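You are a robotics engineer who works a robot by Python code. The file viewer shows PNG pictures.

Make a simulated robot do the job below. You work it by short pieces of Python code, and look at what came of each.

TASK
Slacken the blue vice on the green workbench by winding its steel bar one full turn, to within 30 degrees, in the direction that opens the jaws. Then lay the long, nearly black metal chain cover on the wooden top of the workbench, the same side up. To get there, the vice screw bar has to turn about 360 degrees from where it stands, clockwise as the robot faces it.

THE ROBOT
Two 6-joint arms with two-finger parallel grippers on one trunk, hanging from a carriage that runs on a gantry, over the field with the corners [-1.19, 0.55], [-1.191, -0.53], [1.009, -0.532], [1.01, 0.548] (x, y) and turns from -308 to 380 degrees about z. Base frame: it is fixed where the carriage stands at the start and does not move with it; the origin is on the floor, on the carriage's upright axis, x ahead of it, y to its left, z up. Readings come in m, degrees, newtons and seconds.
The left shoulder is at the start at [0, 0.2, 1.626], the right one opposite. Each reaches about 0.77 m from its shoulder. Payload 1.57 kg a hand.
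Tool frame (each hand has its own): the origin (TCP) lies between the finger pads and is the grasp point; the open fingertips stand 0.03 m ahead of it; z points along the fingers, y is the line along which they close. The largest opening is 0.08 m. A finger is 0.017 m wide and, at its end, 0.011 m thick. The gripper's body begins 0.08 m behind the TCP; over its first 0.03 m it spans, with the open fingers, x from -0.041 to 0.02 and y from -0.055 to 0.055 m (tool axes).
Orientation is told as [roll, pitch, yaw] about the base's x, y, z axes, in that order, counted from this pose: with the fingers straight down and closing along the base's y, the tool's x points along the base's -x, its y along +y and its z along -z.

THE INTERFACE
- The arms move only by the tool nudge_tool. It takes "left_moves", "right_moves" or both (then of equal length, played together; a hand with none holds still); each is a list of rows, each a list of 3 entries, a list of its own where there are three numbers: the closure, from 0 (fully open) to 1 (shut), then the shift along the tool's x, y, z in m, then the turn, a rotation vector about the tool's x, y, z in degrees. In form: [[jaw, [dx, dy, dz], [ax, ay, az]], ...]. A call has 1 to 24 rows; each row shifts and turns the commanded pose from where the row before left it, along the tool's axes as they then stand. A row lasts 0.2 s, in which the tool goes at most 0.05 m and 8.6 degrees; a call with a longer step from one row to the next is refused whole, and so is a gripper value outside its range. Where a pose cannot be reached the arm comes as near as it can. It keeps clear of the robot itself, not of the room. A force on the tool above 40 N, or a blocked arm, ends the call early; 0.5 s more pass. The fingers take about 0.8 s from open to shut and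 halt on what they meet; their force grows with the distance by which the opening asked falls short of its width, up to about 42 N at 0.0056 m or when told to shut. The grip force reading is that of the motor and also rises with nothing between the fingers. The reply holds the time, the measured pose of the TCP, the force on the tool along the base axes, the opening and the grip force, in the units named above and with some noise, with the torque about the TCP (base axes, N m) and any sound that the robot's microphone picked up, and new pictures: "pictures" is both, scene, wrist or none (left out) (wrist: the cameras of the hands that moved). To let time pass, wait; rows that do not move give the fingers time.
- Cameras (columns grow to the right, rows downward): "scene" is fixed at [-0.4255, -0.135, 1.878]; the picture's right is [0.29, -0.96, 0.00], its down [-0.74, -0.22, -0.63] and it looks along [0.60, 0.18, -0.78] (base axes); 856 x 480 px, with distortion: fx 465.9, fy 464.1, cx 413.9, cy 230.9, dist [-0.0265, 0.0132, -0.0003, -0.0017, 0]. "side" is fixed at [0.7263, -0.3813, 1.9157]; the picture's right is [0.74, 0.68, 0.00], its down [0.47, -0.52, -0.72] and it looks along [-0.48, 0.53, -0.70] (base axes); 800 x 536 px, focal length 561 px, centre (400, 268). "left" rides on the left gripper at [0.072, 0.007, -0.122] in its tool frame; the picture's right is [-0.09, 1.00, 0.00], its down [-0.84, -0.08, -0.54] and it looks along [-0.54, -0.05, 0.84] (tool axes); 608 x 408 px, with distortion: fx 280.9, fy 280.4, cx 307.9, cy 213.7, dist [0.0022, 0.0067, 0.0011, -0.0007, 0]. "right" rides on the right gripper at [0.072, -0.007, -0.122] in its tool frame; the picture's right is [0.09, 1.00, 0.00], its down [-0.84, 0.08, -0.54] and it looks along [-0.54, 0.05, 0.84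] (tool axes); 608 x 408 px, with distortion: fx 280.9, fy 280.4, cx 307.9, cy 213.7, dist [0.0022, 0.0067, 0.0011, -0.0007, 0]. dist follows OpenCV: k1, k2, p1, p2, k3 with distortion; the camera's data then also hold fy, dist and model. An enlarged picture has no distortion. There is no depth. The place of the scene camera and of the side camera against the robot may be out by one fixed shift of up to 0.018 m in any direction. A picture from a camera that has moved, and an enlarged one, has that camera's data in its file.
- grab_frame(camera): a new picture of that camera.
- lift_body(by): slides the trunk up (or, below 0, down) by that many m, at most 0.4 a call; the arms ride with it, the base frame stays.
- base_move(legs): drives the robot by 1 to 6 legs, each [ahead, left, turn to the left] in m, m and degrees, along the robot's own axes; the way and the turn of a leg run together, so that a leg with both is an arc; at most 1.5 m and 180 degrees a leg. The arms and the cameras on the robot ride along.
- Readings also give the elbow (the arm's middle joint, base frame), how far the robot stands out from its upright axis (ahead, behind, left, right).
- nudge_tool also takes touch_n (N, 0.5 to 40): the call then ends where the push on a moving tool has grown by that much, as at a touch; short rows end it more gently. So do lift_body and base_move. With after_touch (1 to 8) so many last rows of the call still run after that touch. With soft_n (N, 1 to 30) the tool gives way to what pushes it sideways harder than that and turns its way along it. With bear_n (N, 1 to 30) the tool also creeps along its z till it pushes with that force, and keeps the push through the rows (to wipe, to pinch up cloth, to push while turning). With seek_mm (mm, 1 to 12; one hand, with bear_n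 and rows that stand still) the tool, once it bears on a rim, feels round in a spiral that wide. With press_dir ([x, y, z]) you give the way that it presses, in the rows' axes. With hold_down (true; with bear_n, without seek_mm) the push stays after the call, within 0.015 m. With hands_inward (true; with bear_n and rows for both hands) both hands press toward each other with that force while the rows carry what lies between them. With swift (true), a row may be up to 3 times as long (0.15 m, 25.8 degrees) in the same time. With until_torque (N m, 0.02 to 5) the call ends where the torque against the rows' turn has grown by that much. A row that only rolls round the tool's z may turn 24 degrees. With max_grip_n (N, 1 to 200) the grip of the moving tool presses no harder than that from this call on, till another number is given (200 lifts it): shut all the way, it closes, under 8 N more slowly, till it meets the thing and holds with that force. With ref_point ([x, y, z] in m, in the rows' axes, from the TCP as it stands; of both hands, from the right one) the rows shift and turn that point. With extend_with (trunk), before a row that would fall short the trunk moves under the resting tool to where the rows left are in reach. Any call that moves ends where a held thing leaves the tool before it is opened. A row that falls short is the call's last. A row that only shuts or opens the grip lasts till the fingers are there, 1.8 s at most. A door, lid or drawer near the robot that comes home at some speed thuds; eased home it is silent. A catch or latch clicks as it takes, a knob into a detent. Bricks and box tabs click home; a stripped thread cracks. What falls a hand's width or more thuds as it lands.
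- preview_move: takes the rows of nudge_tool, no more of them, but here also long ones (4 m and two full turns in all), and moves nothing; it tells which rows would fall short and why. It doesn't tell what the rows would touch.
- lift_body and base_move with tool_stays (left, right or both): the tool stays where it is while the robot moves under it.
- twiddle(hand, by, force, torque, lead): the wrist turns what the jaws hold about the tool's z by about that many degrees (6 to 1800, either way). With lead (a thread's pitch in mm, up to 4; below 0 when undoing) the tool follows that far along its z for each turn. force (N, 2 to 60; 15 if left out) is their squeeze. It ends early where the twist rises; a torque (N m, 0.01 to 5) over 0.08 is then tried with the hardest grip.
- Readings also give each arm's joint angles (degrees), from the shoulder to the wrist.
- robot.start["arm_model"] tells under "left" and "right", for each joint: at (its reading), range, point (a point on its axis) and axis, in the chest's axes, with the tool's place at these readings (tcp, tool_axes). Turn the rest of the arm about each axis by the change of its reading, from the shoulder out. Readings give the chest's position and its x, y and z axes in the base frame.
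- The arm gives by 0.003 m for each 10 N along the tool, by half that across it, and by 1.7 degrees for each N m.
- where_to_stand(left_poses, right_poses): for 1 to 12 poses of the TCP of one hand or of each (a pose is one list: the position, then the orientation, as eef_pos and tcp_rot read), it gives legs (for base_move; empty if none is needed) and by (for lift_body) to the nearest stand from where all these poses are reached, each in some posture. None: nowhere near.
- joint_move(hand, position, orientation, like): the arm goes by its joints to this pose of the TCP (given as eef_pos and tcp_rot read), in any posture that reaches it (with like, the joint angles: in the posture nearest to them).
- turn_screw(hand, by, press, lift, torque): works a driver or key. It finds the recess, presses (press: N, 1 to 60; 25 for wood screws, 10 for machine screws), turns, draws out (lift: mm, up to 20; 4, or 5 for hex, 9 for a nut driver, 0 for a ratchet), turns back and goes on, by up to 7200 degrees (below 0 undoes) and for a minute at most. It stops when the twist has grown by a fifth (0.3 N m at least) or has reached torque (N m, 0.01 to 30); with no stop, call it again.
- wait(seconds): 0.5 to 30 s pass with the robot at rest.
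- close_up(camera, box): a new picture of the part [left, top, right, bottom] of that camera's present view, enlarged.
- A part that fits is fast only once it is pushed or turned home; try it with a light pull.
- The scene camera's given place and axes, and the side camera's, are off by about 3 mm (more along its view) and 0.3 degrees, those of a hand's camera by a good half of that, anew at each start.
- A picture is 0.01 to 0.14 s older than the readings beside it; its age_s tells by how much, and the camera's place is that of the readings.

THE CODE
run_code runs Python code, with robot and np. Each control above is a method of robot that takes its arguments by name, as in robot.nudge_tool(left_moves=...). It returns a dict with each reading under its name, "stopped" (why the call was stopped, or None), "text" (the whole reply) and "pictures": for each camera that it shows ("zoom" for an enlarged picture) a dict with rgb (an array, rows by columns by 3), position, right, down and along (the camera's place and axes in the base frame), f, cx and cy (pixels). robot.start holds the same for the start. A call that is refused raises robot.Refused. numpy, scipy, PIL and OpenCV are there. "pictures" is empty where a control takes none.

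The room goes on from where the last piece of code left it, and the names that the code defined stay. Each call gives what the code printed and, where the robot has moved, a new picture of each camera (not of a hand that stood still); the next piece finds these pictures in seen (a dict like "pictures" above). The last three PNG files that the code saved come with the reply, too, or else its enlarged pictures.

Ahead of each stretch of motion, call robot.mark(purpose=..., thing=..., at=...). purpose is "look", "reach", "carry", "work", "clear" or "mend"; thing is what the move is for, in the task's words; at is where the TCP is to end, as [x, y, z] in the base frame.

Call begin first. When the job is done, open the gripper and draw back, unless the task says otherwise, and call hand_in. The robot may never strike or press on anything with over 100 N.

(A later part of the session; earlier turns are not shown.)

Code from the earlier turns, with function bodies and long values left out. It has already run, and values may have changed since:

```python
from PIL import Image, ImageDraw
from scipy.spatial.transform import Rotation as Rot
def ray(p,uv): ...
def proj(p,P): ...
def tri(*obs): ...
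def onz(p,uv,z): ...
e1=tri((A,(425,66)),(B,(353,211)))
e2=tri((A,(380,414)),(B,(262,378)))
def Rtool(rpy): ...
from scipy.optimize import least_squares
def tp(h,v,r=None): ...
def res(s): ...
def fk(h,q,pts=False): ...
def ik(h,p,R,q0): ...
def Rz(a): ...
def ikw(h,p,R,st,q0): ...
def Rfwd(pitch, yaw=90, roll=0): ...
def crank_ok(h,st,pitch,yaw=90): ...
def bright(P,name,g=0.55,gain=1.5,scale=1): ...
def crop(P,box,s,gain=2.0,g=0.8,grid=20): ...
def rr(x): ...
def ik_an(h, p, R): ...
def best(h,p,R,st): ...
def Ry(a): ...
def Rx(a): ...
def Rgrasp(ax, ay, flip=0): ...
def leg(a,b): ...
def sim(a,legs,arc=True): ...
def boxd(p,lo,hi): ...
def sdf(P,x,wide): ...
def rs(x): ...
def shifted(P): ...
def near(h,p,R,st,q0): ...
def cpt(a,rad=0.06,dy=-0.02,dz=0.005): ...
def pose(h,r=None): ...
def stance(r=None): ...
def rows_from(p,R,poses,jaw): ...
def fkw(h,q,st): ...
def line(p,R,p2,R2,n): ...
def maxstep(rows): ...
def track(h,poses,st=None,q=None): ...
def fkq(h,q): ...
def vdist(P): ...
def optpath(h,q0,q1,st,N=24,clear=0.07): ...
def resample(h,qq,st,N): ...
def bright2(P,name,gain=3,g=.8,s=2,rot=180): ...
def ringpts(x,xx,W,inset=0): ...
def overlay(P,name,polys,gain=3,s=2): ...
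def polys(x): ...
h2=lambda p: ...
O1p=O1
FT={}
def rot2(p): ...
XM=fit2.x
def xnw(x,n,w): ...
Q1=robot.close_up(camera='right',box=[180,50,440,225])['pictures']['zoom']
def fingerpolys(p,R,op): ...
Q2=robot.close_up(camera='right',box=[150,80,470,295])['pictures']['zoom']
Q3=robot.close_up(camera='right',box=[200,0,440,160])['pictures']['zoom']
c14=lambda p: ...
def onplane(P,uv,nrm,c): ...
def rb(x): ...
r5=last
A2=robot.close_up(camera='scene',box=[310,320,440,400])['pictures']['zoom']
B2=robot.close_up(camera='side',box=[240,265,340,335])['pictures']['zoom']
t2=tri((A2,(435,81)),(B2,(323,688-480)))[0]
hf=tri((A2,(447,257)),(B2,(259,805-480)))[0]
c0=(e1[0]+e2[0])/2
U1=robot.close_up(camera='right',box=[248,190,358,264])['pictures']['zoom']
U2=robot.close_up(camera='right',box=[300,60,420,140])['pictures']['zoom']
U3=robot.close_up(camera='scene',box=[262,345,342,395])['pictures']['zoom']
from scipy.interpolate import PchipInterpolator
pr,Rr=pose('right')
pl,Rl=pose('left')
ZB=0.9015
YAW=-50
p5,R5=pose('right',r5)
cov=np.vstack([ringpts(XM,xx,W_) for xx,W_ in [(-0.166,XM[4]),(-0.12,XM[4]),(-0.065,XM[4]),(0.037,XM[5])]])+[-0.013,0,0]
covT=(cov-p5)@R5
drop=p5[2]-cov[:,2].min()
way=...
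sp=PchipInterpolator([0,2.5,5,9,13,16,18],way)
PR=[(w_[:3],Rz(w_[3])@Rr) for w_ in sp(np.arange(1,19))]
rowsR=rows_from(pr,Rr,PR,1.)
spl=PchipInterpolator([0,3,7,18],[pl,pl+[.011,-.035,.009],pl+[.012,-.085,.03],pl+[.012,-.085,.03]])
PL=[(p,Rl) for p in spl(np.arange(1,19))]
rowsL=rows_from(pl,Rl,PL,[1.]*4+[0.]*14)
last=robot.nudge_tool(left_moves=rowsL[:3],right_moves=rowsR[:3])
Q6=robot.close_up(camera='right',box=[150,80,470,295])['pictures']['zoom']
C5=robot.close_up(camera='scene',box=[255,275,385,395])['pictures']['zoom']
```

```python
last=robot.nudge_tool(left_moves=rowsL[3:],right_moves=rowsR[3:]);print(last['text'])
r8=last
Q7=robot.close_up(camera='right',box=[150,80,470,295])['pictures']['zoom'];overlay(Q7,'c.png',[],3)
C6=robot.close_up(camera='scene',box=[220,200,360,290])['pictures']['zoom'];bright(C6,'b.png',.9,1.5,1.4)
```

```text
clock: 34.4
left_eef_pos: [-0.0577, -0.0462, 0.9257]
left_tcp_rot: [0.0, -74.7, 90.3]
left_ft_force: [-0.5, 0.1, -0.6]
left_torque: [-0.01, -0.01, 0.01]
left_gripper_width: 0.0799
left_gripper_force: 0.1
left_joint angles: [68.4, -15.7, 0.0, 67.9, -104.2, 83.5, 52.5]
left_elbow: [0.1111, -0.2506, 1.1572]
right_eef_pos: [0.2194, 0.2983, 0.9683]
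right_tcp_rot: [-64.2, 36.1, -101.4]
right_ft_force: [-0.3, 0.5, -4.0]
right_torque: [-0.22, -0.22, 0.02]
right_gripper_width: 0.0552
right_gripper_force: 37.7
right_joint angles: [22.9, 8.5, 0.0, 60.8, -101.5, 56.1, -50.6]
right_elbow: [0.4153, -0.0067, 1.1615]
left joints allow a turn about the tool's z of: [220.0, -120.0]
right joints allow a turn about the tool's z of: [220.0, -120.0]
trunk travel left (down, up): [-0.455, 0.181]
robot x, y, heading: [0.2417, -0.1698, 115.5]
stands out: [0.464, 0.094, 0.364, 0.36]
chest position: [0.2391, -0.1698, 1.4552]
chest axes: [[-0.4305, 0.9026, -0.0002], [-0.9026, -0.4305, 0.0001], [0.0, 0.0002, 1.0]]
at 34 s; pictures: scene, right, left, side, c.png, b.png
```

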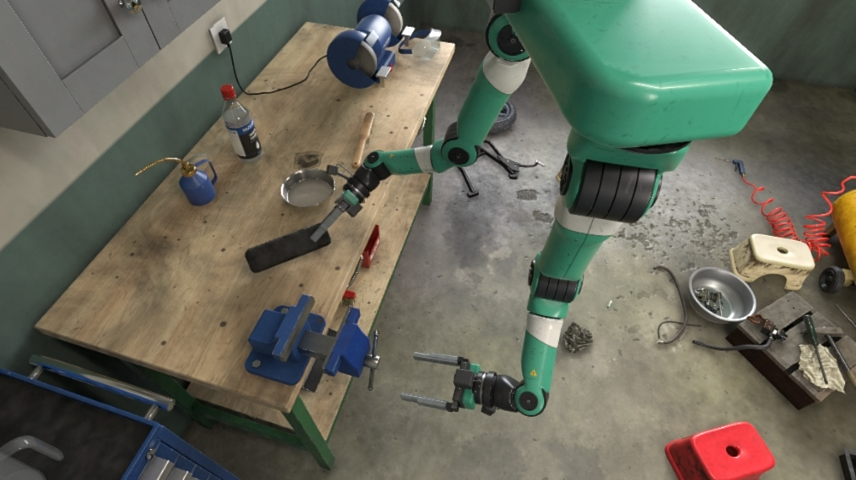

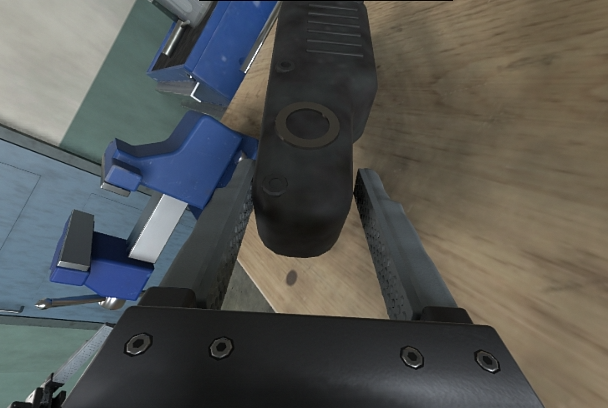

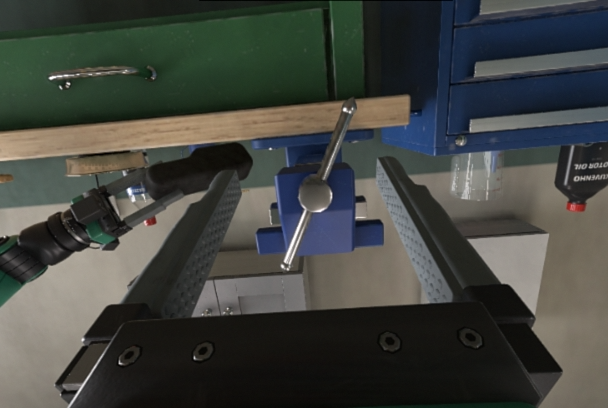

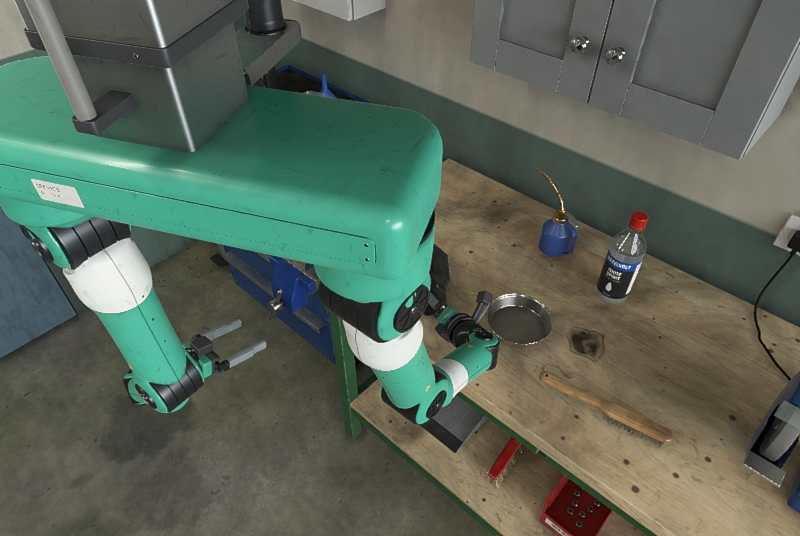

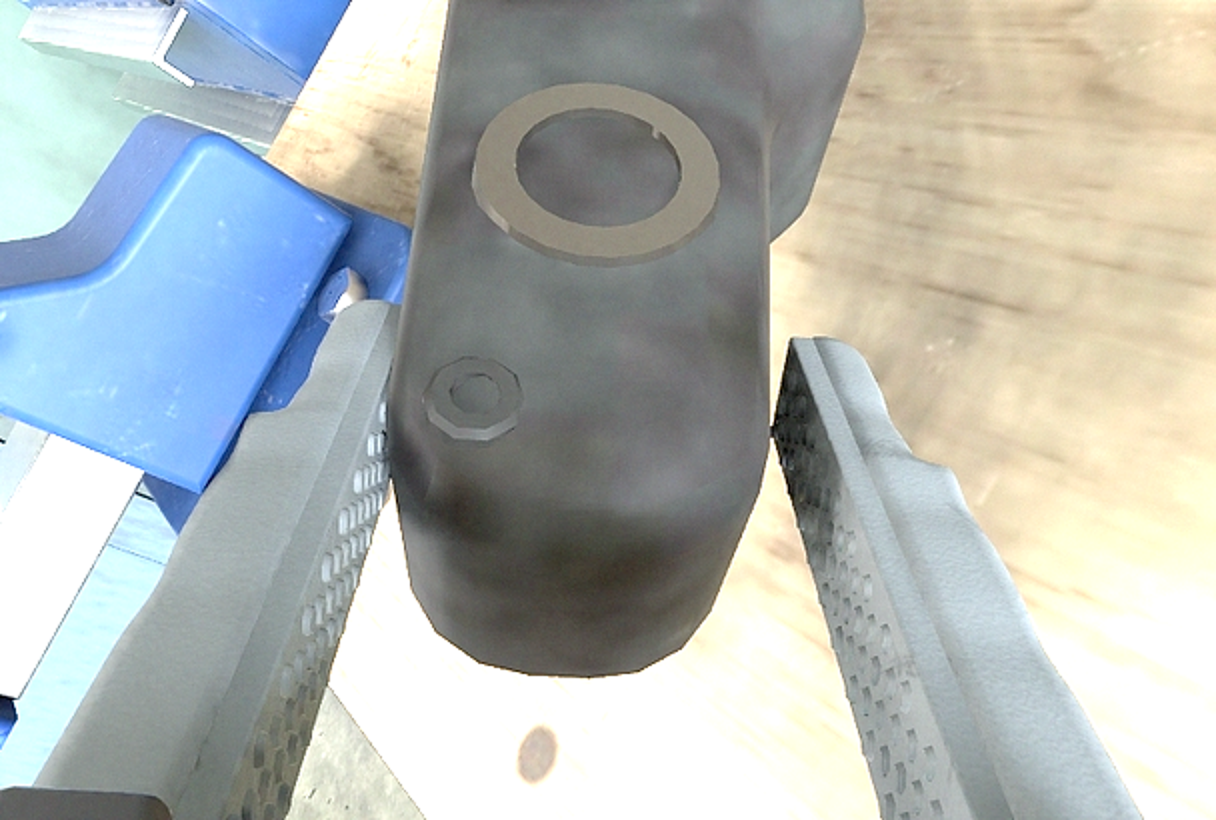

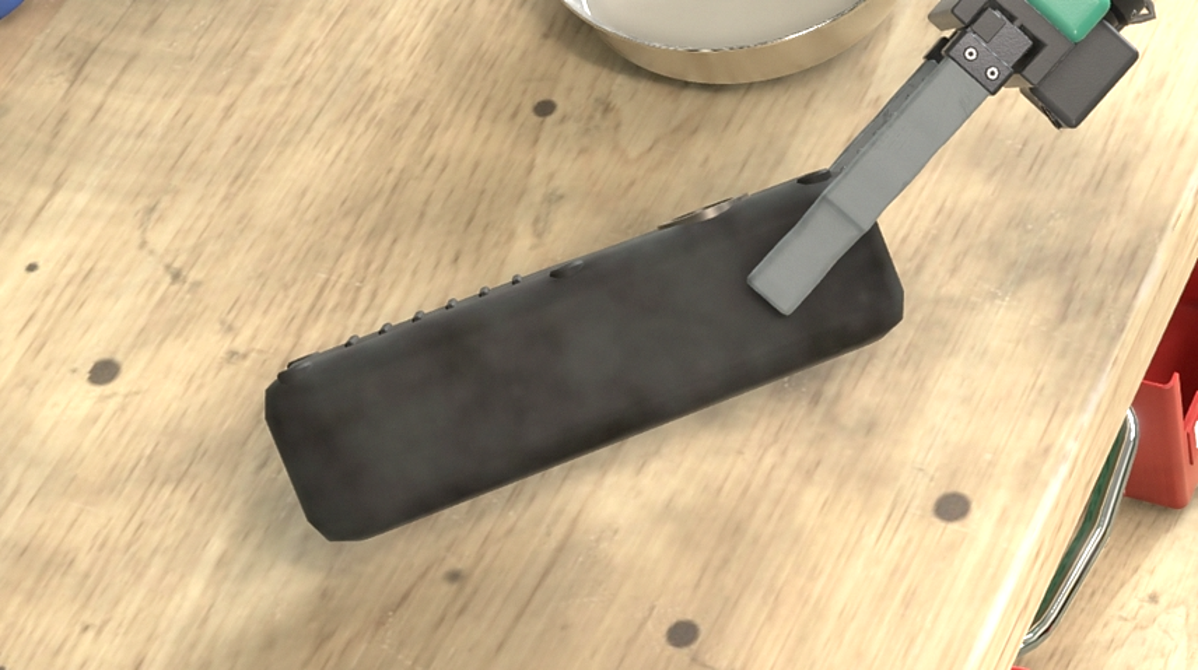

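```python
V1=robot.close_up(camera='scene',box=[220,220,360,290])['pictures']['zoom']
V2=robot.close_up(camera='left',box=[135,128,265,215])['pictures']['zoom']
V3=robot.close_up(camera='right',box=[200,0,440,160])['pictures']['zoom']
W=Image.new('RGB',(1500,1000));W.paste(crop(V1,(140,190,290,390),5,1.5),(0,0));W.paste(crop(V1,(550,50,700,250),5,1.5),(750,0));W.save('a.png')
bright2(V2,'b.png',3);overlay(V3,'c.png',[],2)
```

```text
at 34 s; pictures: a.png, b.png, c.png
```

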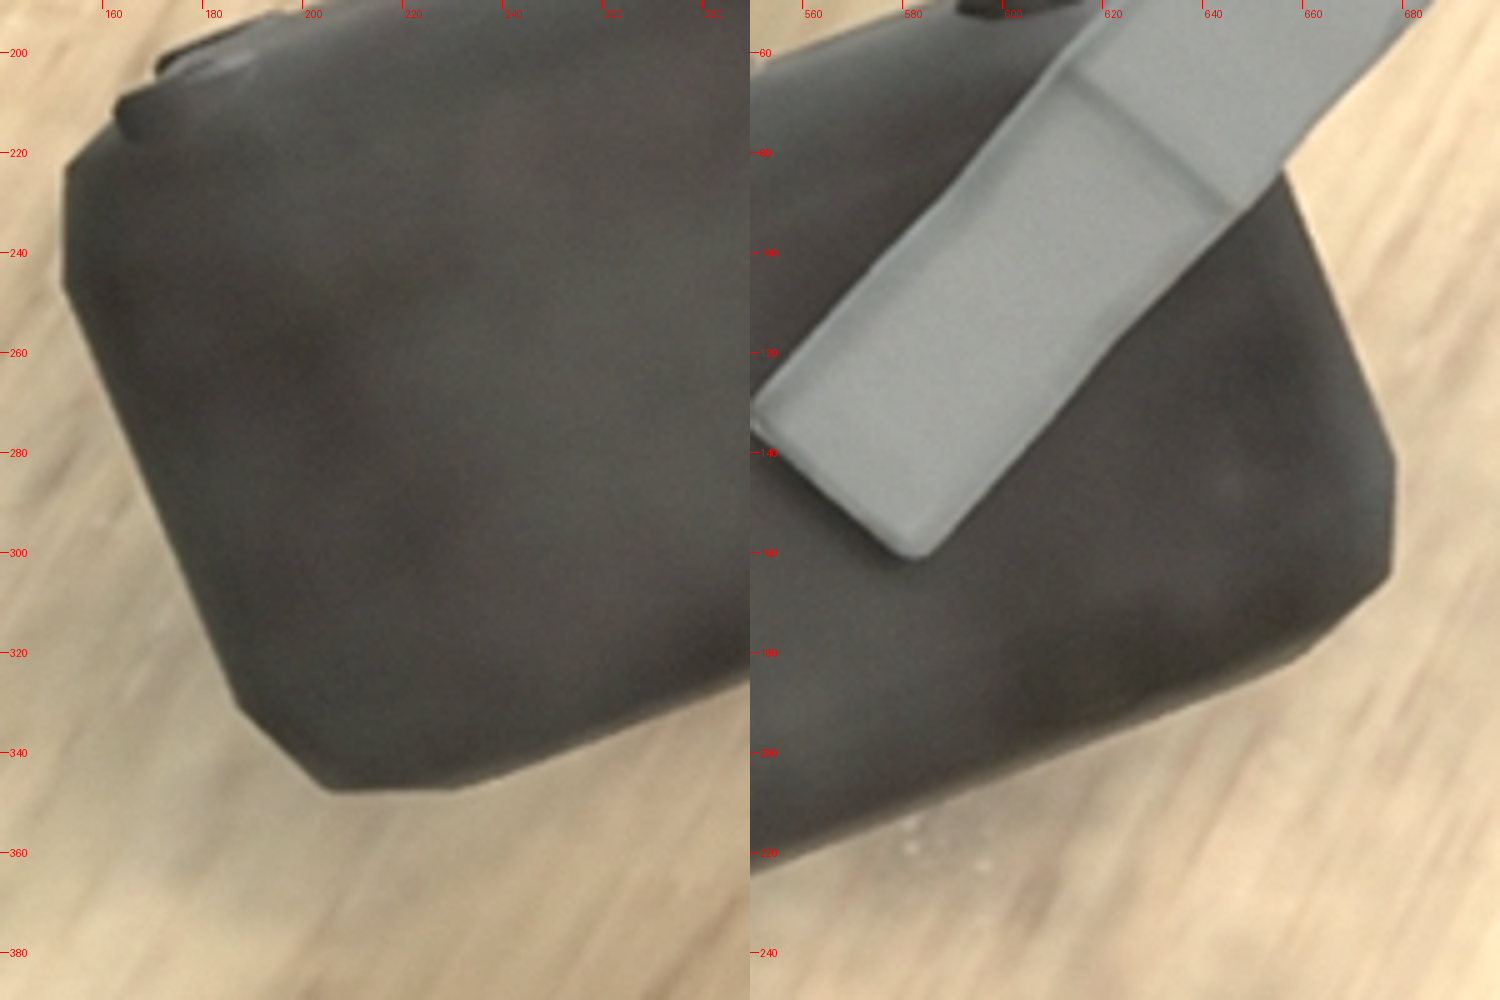

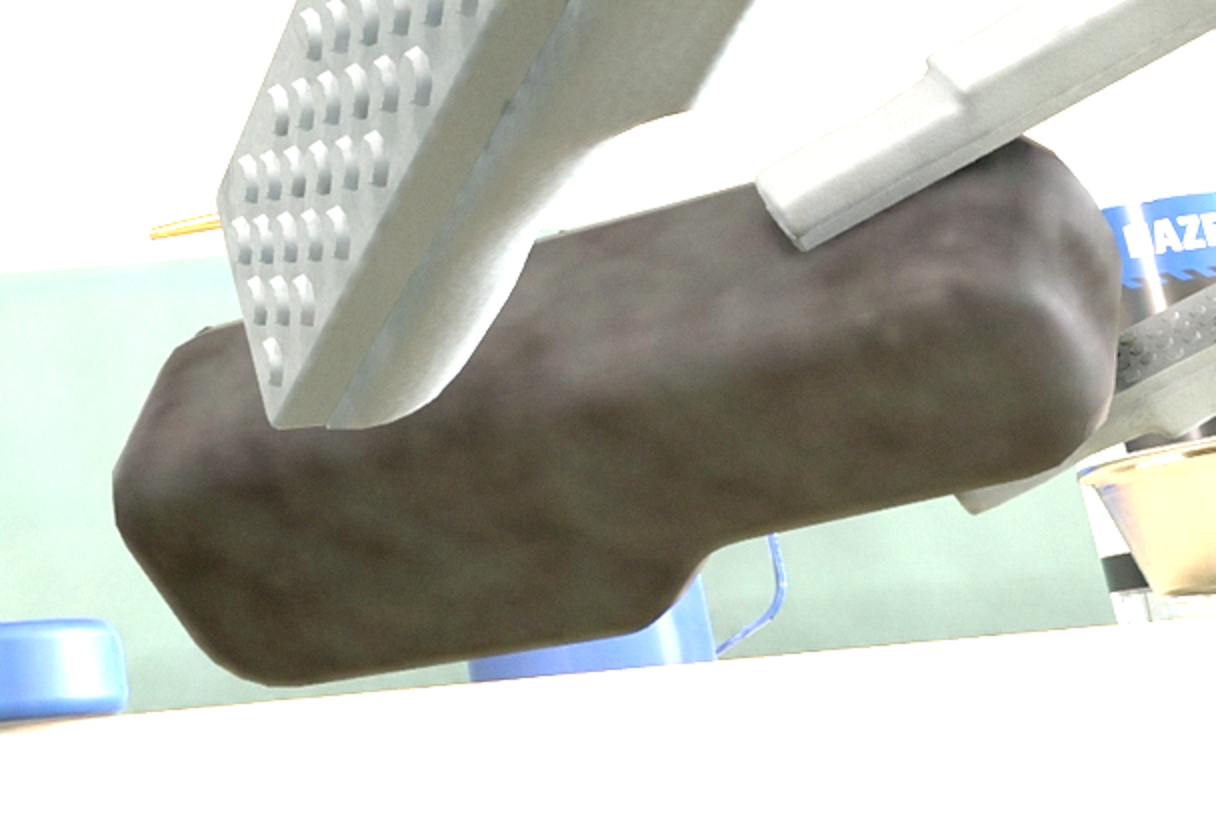

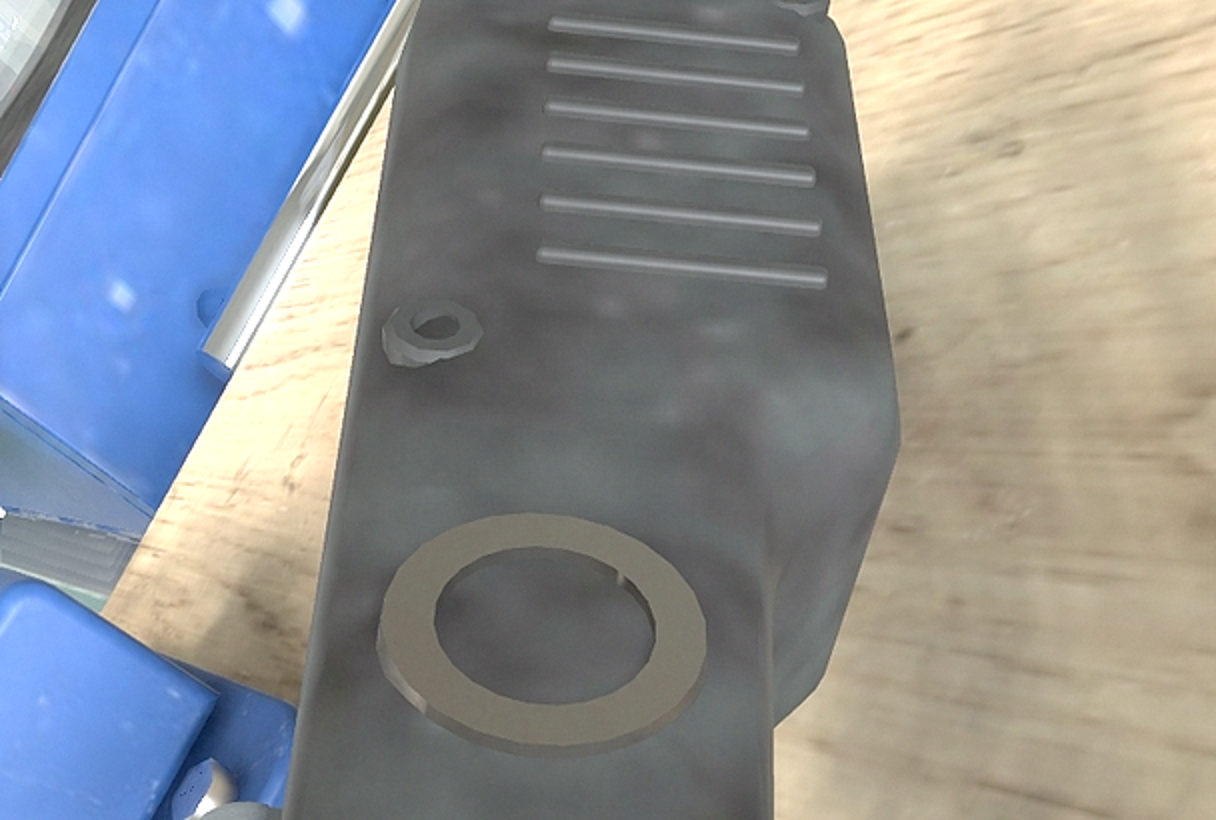

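```python
# cover frame: X along length, Wd across, N ribbed normal (start pose, tilt 46.5)
obs0=[('ring',Q2,h2((599,172))),('bossM',Q3,(218,156)),('r1a',Q3,(274,116)),('r1b',Q3,(416,130))]
obs1=[('ring',V3,h2((544,622))),('bossM',V3,h2((436,324))),('r1a',V3,h2((543,254))),('r1b',V3,h2((823,276))),('r6a',V3,h2((554,23))),('r6b',V3,h2((795,45))),('bossE',Q7,h2((474,392)))]
FT['bossE']=tri((Q1,h2((514,428))),(O1p,h2((406,523))))[0];print(FT['bossE'])
sc=[('ring',c14((703,208))),('bossM',c14((565,264))),('bossE',c14((812,173))),('r1a',c14((517,279))),('r6a',c14((352,341))),('bossA',c14((294,367)))]
pr,Rr=pose('right');p5,R5=pose('right',r5)
Rg0=Rr@R5.T;c_=np.array([-0.064,0.17,1.04]);t0_=pr+Rg0@(c_+[-.013,0,0]-p5)
def TT(x,P): return (Rot.from_rotvec(x[3:6]).as_matrix()@Rg0@(np.atleast_2d(P)-c_).T).T+t0_+x[:3]
def rp(x): return np.concatenate([proj(P,TT(x,FT[k]))[0]-uv for k,P,uv in obs1]+[proj(shifted(C6),TT(x,FT[k]))[0]+x[6:8]-uv for k,uv in sc]+[x[6:8]*.2])
f3=least_squares(rp,np.zeros(8),x_scale=[.001]*3+[.01]*3+[2,2]);print(f3.x,np.degrees(Rr.T@f3.x[3:6]),np.round(f3.fun,1))
Rcov=Rot.from_rotvec(f3.x[3:6]).as_matrix()@Rg0
n0=np.array([0,np.sin(np.radians(46.5)),np.cos(np.radians(46.5))])
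print('n in tool',Rr.T@Rcov@n0,'was',R5.T@n0,'axis',Rcov@[1,0,0])
# sag from the scene picture: lower edge of cover within plane of upper finger
yv=Rr[:,1]
a_,b_=[onplane(shifted(C6),c14(p),yv,yv@pr-0.016) for p in [(400,525),(850,353)]]
d=Rr.T@(b_-a_);print('edge in tool',np.degrees(np.arctan2(-d[0],-d[2])))
for p in [(130,712),(1110,623)]:
    o,dd=ray(V2,rot2(p));print(o+dd*(0.197-o[1])/dd[1])
```

```text
[0.0287 0.1799 1.0729]
[-0.0038 -0.001  -0.0052 -0.0164 -0.0445  0.0128  7.8235 -3.8231] [-1.7346 -2.1386 -0.5705] [ 0.2 -0.9  0.1  0.8 -0.2 -0.9 -1.8  0.1  2.6 -0.8 -0.2  0.1  0.4  2.3
  1.6 -0.   1.9 -0.7  6.1 -4.8  1.2 -0.1 -2.8  0.6 -8.2  5.2  1.6 -0.8]
n in tool [ 0.8849 -0.0143 -0.4656] was [ 0.8669  0.0091 -0.4984] axis [ 0.6551 -0.7541  0.0457]
edge in tool 27.446197210613153
[0.0206 0.197  0.8999]
[0.1623 0.197  0.8997]
at 34 s; pictures: none, as the robot has not moved
```

```python
ZB=0.900
piv=np.array([0,0,0.028]);covT2=(covT-piv)@Ry(-2.8).T+piv
Rf=Rz(YAW)@Rgrasp(0,63.2,0)
print('n final',Rf@Ry(-2.8)@R5.T@n0)
cen=covT2.mean(0);cw=pr+Rr@cen
rv=Rot.from_matrix(Rr.T@Rf).as_rotvec();print(np.degrees(np.linalg.norm(rv)),'clear now',(pr+covT2@Rr.T)[:,2].min()-ZB)
c0_=(pr+covT2@Rr.T)[:,2].min()-ZB
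PR=[]
for t in [0.09,0.24,0.41,0.58,0.75,0.9,1.0]:
    R=Rr@Rot.from_rotvec(rv*t).as_matrix();p=pr.copy()
    p[2]=ZB+c0_+(0.005-c0_)*t-(covT2@R.T)[:,2].min();p[2]=min(p[2],pr[2]);PR.append((p,R))
print(np.array([p for p,R in PR]),track('right',PR+[(PR[-1][0]-[0,0,.01],Rf),(PR[-1][0]+[.05,-.06,.09],Rf)]))
rowsR=rows_from(pr,Rr,PR,1.);print(maxstep(rowsR))
pv=robot.preview_move(right_moves=rowsR)['text'];print(pv)
if 'every row' in pv and abs((Rf@Ry(-2.8)@R5.T@n0)[2])>0.999:
    last=robot.nudge_tool(right_moves=rowsR);print(last['text'])
    dn=(Rf.T@[0,0,-0.003]).tolist()
    if not last['stopped'] and last['right_ft_force'][2]<-1:
        last=robot.nudge_tool(right_moves=[[1.,dn,[0,0,0]]]*4,touch_n=3.5);print(last['text'])
    V4=robot.close_up(camera='left',box=[120,118,265,215])['pictures']['zoom'];bright2(V4,'b.png',2)
```

```text
n final [0.0102 0.0019 0.9999]
46.815974359637494 clear now 0.010158079574290602
[[0.2194 0.2983 0.9676]
 [0.2194 0.2983 0.9657]
 [0.2194 0.2983 0.963 ]
 [0.2194 0.2983 0.9595]
 [0.2194 0.2983 0.9549]
 [0.2194 0.2983 0.9506]
 [0.2194 0.2983 0.9482]] [[  22.    7.   64. -104.   54.  -51.   60.]
 [  20.    5.   68. -107.   50.  -53.   57.]
 [  18.    3.   72. -111.   45.  -56.   53.]
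 [  15.    1.   74. -114.   39.  -59.   50.]
 [  13.   -0.   75. -116.   33.  -63.   48.]
 [  10.   -1.   75. -117.   27.  -68.   47.]
 [   8.   -2.   74. -118.   23.  -70.   46.]
 [   8.   -1.   71. -112.   22.  -77.   52.]
 [  18.  -19.  113. -136.   44.  -51.   28.]]
(np.float64(0.0046), np.float64(7.96))
every row is in reach
clock: 36.2
left_eef_pos: [-0.0578, -0.0461, 0.9257]
left_tcp_rot: [0.0, -74.7, 90.3]
left_ft_force: [0.4, -0.3, 0.2]
left_torque: [0.01, 0.0, 0.0]
left_gripper_width: 0.0799
left_gripper_force: 0.1
left_joint angles: [68.4, -15.7, 0.0, 67.9, -104.2, 83.5, 52.5]
left_elbow: [0.1111, -0.2506, 1.1572]
right_eef_pos: [0.2168, 0.299, 0.9484]
right_tcp_rot: [-0.1, 63.6, -49.8]
right_ft_force: [-1.0, 0.3, -2.1]
right_torque: [-0.08, -0.02, 0.06]
right_gripper_width: 0.0548
right_gripper_force: 37.0
right_joint angles: [8.4, -1.4, 0.0, 73.7, -116.1, 23.2, -72.7]
right_elbow: [0.4102, -0.0597, 1.1498]
right joints allow a turn about the tool's z of: [240.0, -100.0]
trunk travel left (down, up): [-0.455, 0.181]
robot x, y, heading: [0.2417, -0.1698, 115.5]
stands out: [0.471, 0.094, 0.364, 0.287]
chest position: [0.239, -0.1697, 1.4552]
chest axes: [[-0.4305, 0.9026, -0.0001], [-0.9026, -0.4305, 0.0001], [0.0, 0.0001, 1.0]]
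clock: 37.7
left_eef_pos: [-0.0578, -0.046, 0.9257]
left_tcp_rot: [0.1, -74.7, 90.3]
left_ft_force: [-1.1, 0.1, -0.9]
left_torque: [0.05, -0.02, -0.04]
left_gripper_width: 0.0799
left_gripper_force: 0.2
left_joint angles: [68.4, -15.7, 0.0, 67.9, -104.2, 83.5, 52.5]
left_elbow: [0.1111, -0.2506, 1.1572]
right_eef_pos: [0.2179, 0.3001, 0.9407]
right_tcp_rot: [-0.5, 63.8, -50.4]
right_ft_force: [0.1, 0.0, -2.3]
right_torque: [-0.07, 0.01, -0.05]
right_gripper_width: 0.0548
right_gripper_force: 37.2
right_joint angles: [8.4, -0.5, 0.0, 70.5, -110.8, 22.1, -78.1]
right_elbow: [0.41, -0.0538, 1.156]
right joints allow a turn about the tool's z of: [250.0, -90.0]
trunk travel left (down, up): [-0.455, 0.181]
robot x, y, heading: [0.2417, -0.1698, 115.5]
stands out: [0.472, 0.094, 0.364, 0.285]
chest position: [0.2391, -0.1696, 1.4551]
chest axes: [[-0.4306, 0.9026, 0.0], [-0.9026, -0.4306, 0.0], [0.0, 0.0, 1.0]]
stopped in row 4 (right hand): the force on the tool changed by as much as was asked; the commanded pose now lies on the row's line, as far along as the tool got
at 38 s; pictures: scene, right, side, b.png
```

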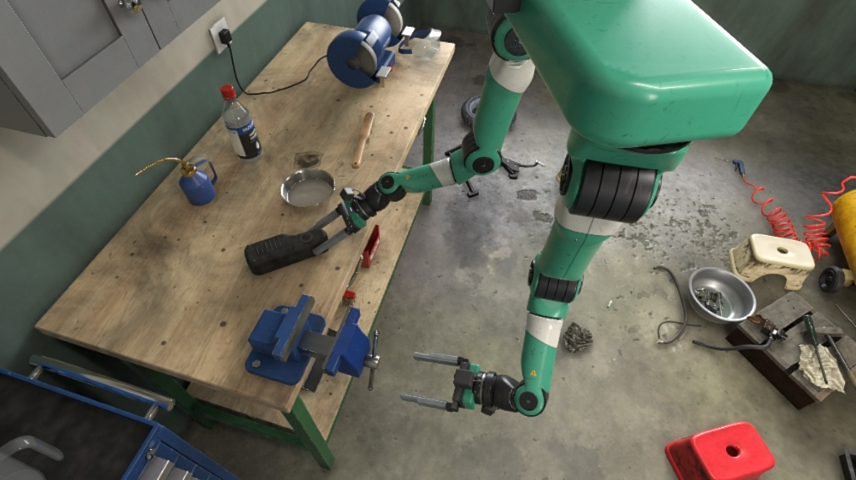

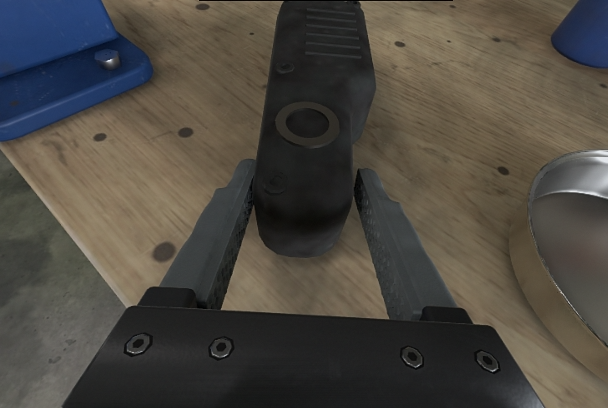

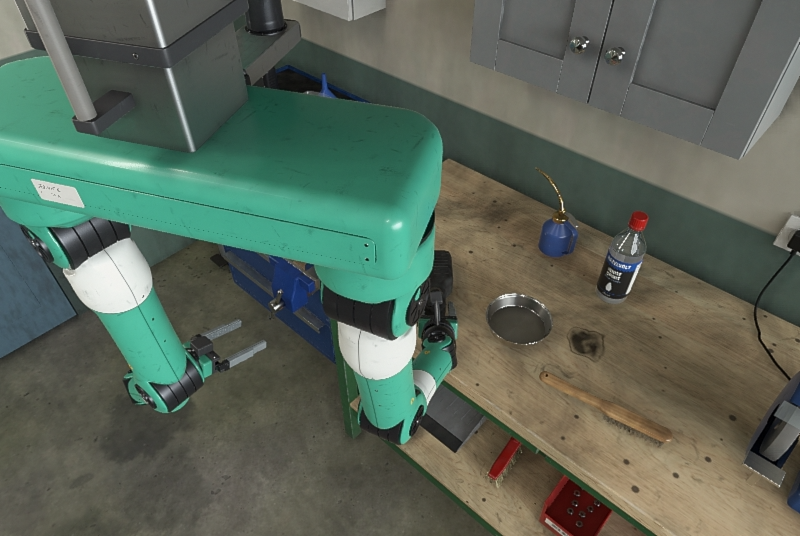

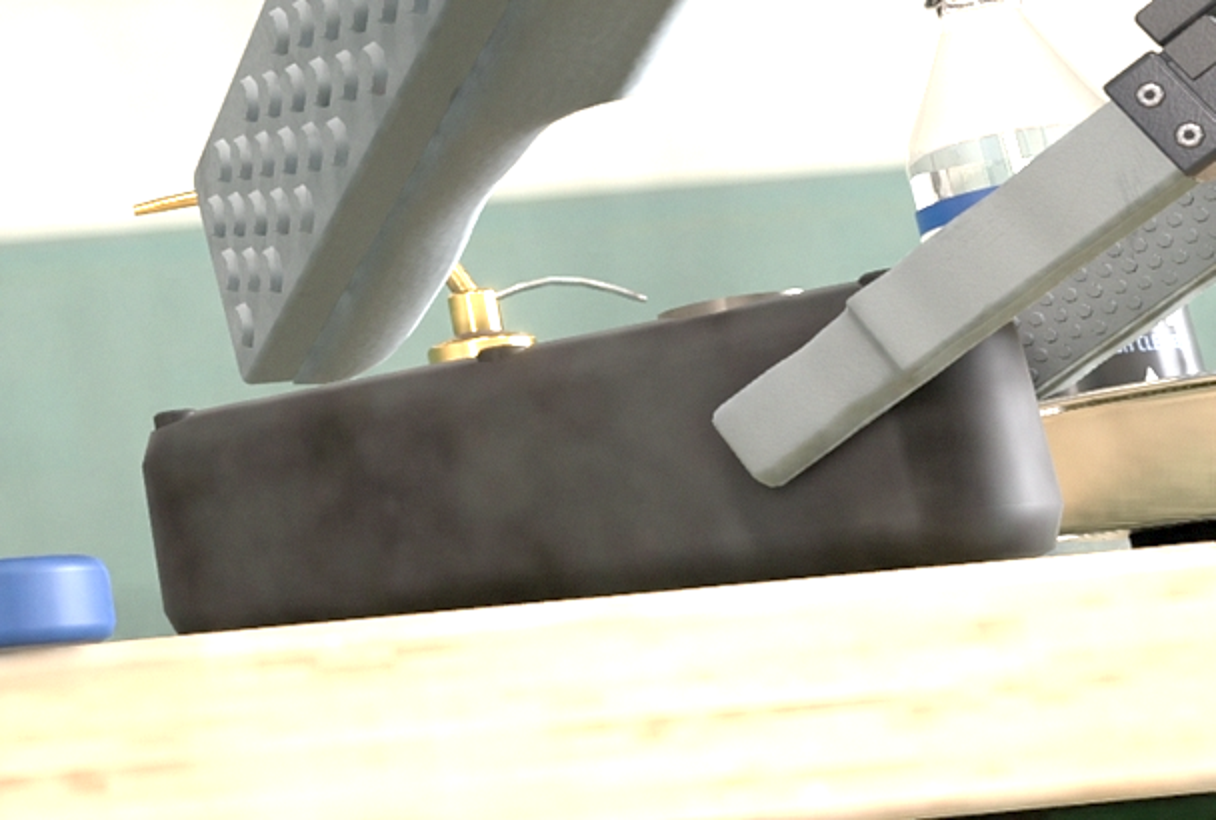

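```python
pr,Rr=pose('right')
endp=pr+[0.04,-0.048,0.10]
robot.mark(purpose='clear',thing='chain cover',at=endp.tolist())
PR=[(pr,Rr)]+[(pr+(endp-pr)*t,Rr) for t in (0.12,0.35,0.62,0.86,1.0)]
print(track('right',PR))
last=robot.nudge_tool(right_moves=rows_from(pr,Rr,PR,0.));print(last['text'])
A3=robot.close_up(camera='scene',box=[310,320,440,400])['pictures']['zoom']
B3=robot.close_up(camera='side',box=[240,265,340,335])['pictures']['zoom']
V5=robot.close_up(camera='scene',box=[130,150,430,400])['pictures']['zoom'];bright(V5,'b.png',.9,1.3,1.4)
W=Image.new('RGB',(856,1016));W.paste(Image.fromarray(A3['rgb']),(0,0));W.paste(Image.fromarray(B3['rgb']),(0,480));W.save('a.png')
```

```text
[[   8.   -0.   70. -111.   22.  -78.   53.]
 [   9.   -3.   77. -118.   24.  -71.   46.]
 [  10.   -7.   87. -127.   28.  -61.   37.]
 [  12.  -11.   97. -133.   34.  -54.   31.]
 [  14.  -15.  106. -137.   39.  -50.   27.]
 [  16.  -16.  111. -138.   43.  -48.   26.]]
clock: 40.0
left_eef_pos: [-0.0578, -0.0459, 0.9257]
left_tcp_rot: [0.1, -74.7, 90.3]
left_ft_force: [-0.9, -1.0, -0.4]
left_torque: [0.02, 0.02, -0.02]
left_gripper_width: 0.0799
left_gripper_force: 0.0
left_joint angles: [68.4, -15.7, 0.0, 67.9, -104.2, 83.5, 52.5]
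left_elbow: [0.1111, -0.2506, 1.1572]
right_eef_pos: [0.2577, 0.2526, 1.0425]
right_tcp_rot: [0.6, 63.5, -49.4]
right_ft_force: [0.1, -0.2, 0.5]
right_torque: [-0.01, 0.02, 0.0]
right_gripper_width: 0.0802
right_gripper_force: 0.1
right_joint angles: [15.4, -16.3, 0.0, 111.1, -138.9, 42.6, -47.3]
right_elbow: [0.4274, -0.1396, 1.158]
right joints allow a turn about the tool's z of: [220.0, -120.0]
trunk travel left (down, up): [-0.455, 0.181]
robot x, y, heading: [0.2417, -0.1698, 115.5]
stands out: [0.415, 0.108, 0.364, 0.303]
chest position: [0.2391, -0.1696, 1.4552]
chest axes: [[-0.4305, 0.9026, 0.0], [-0.9026, -0.4305, 0.0], [0.0, 0.0, 1.0]]
at 40 s; pictures: scene, right, side, b.png, a.png
```

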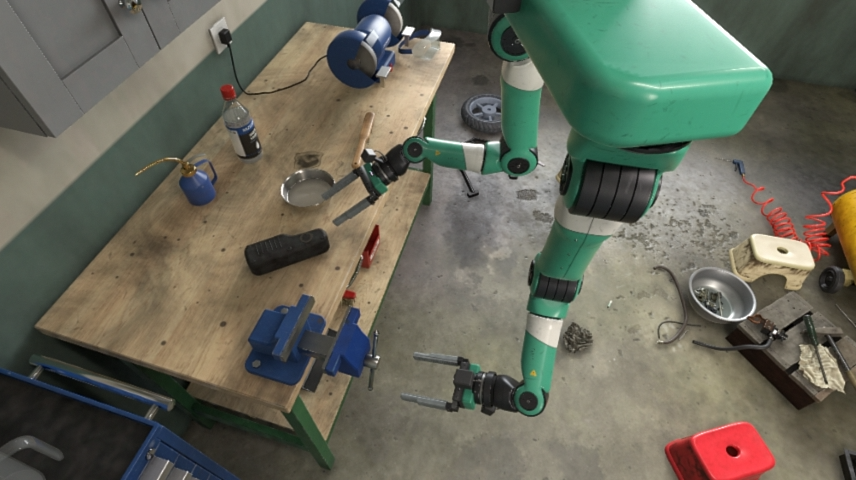

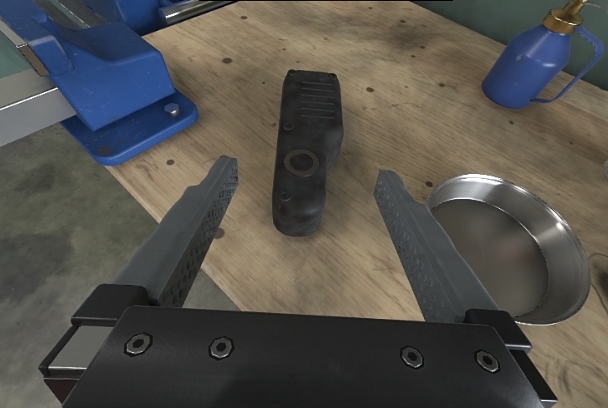

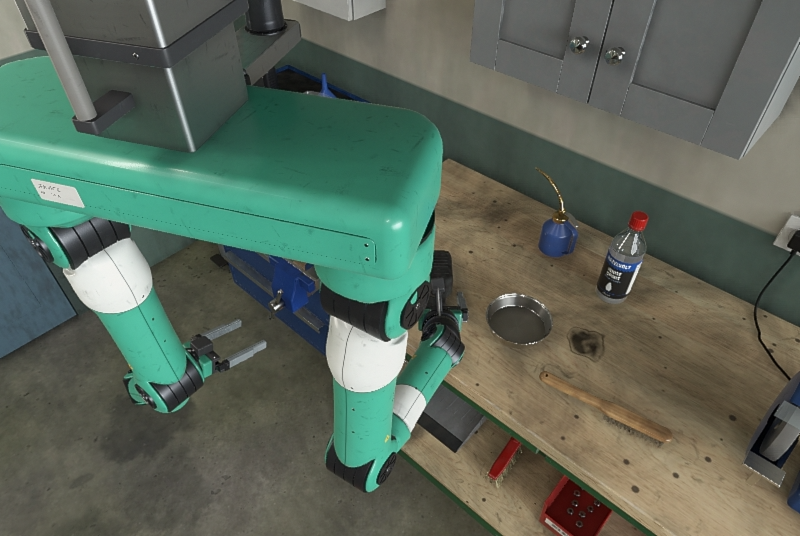

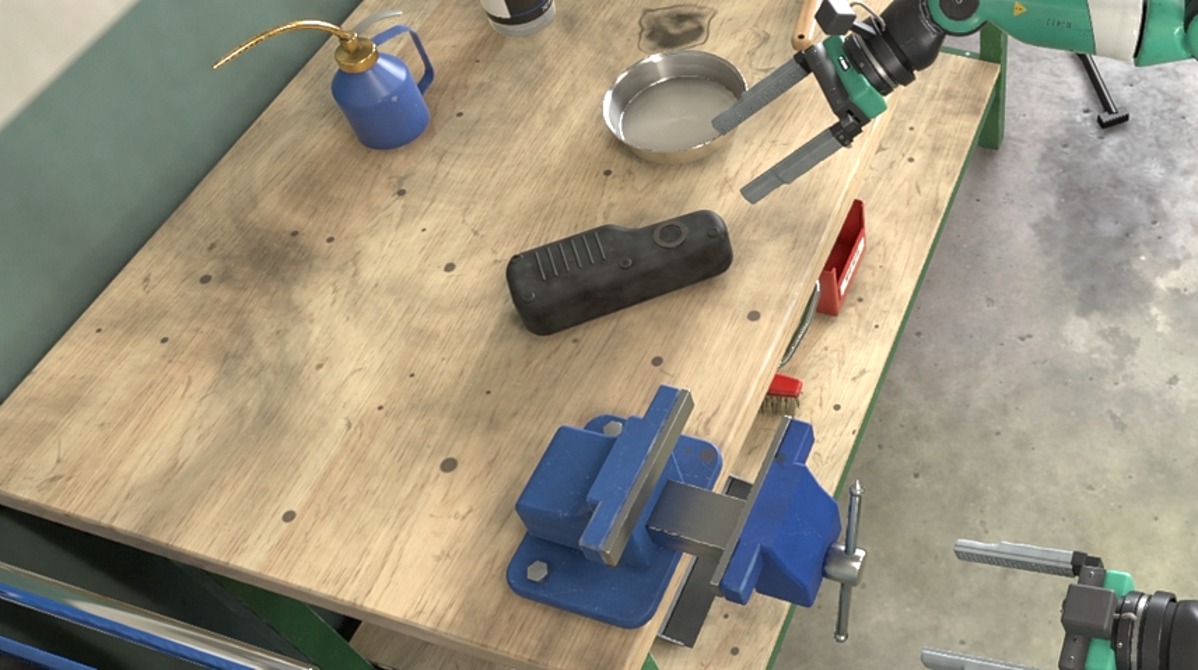

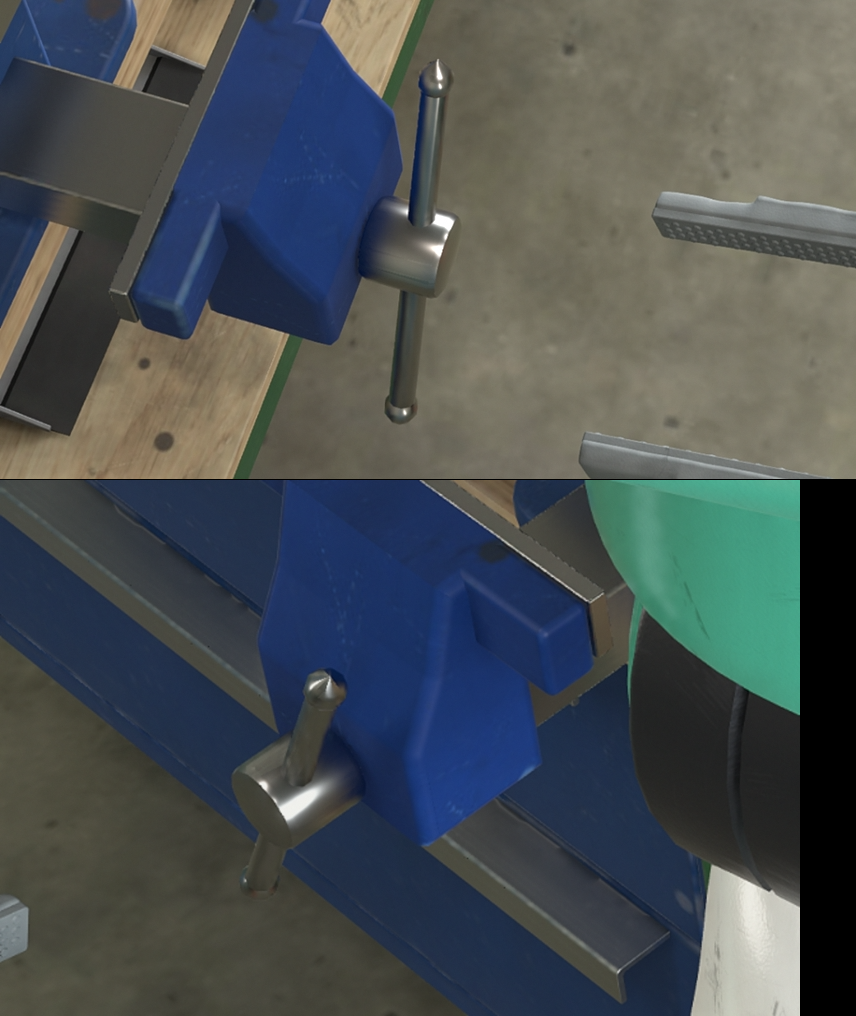

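Request:
hand_in()

```text
Handed in.
```

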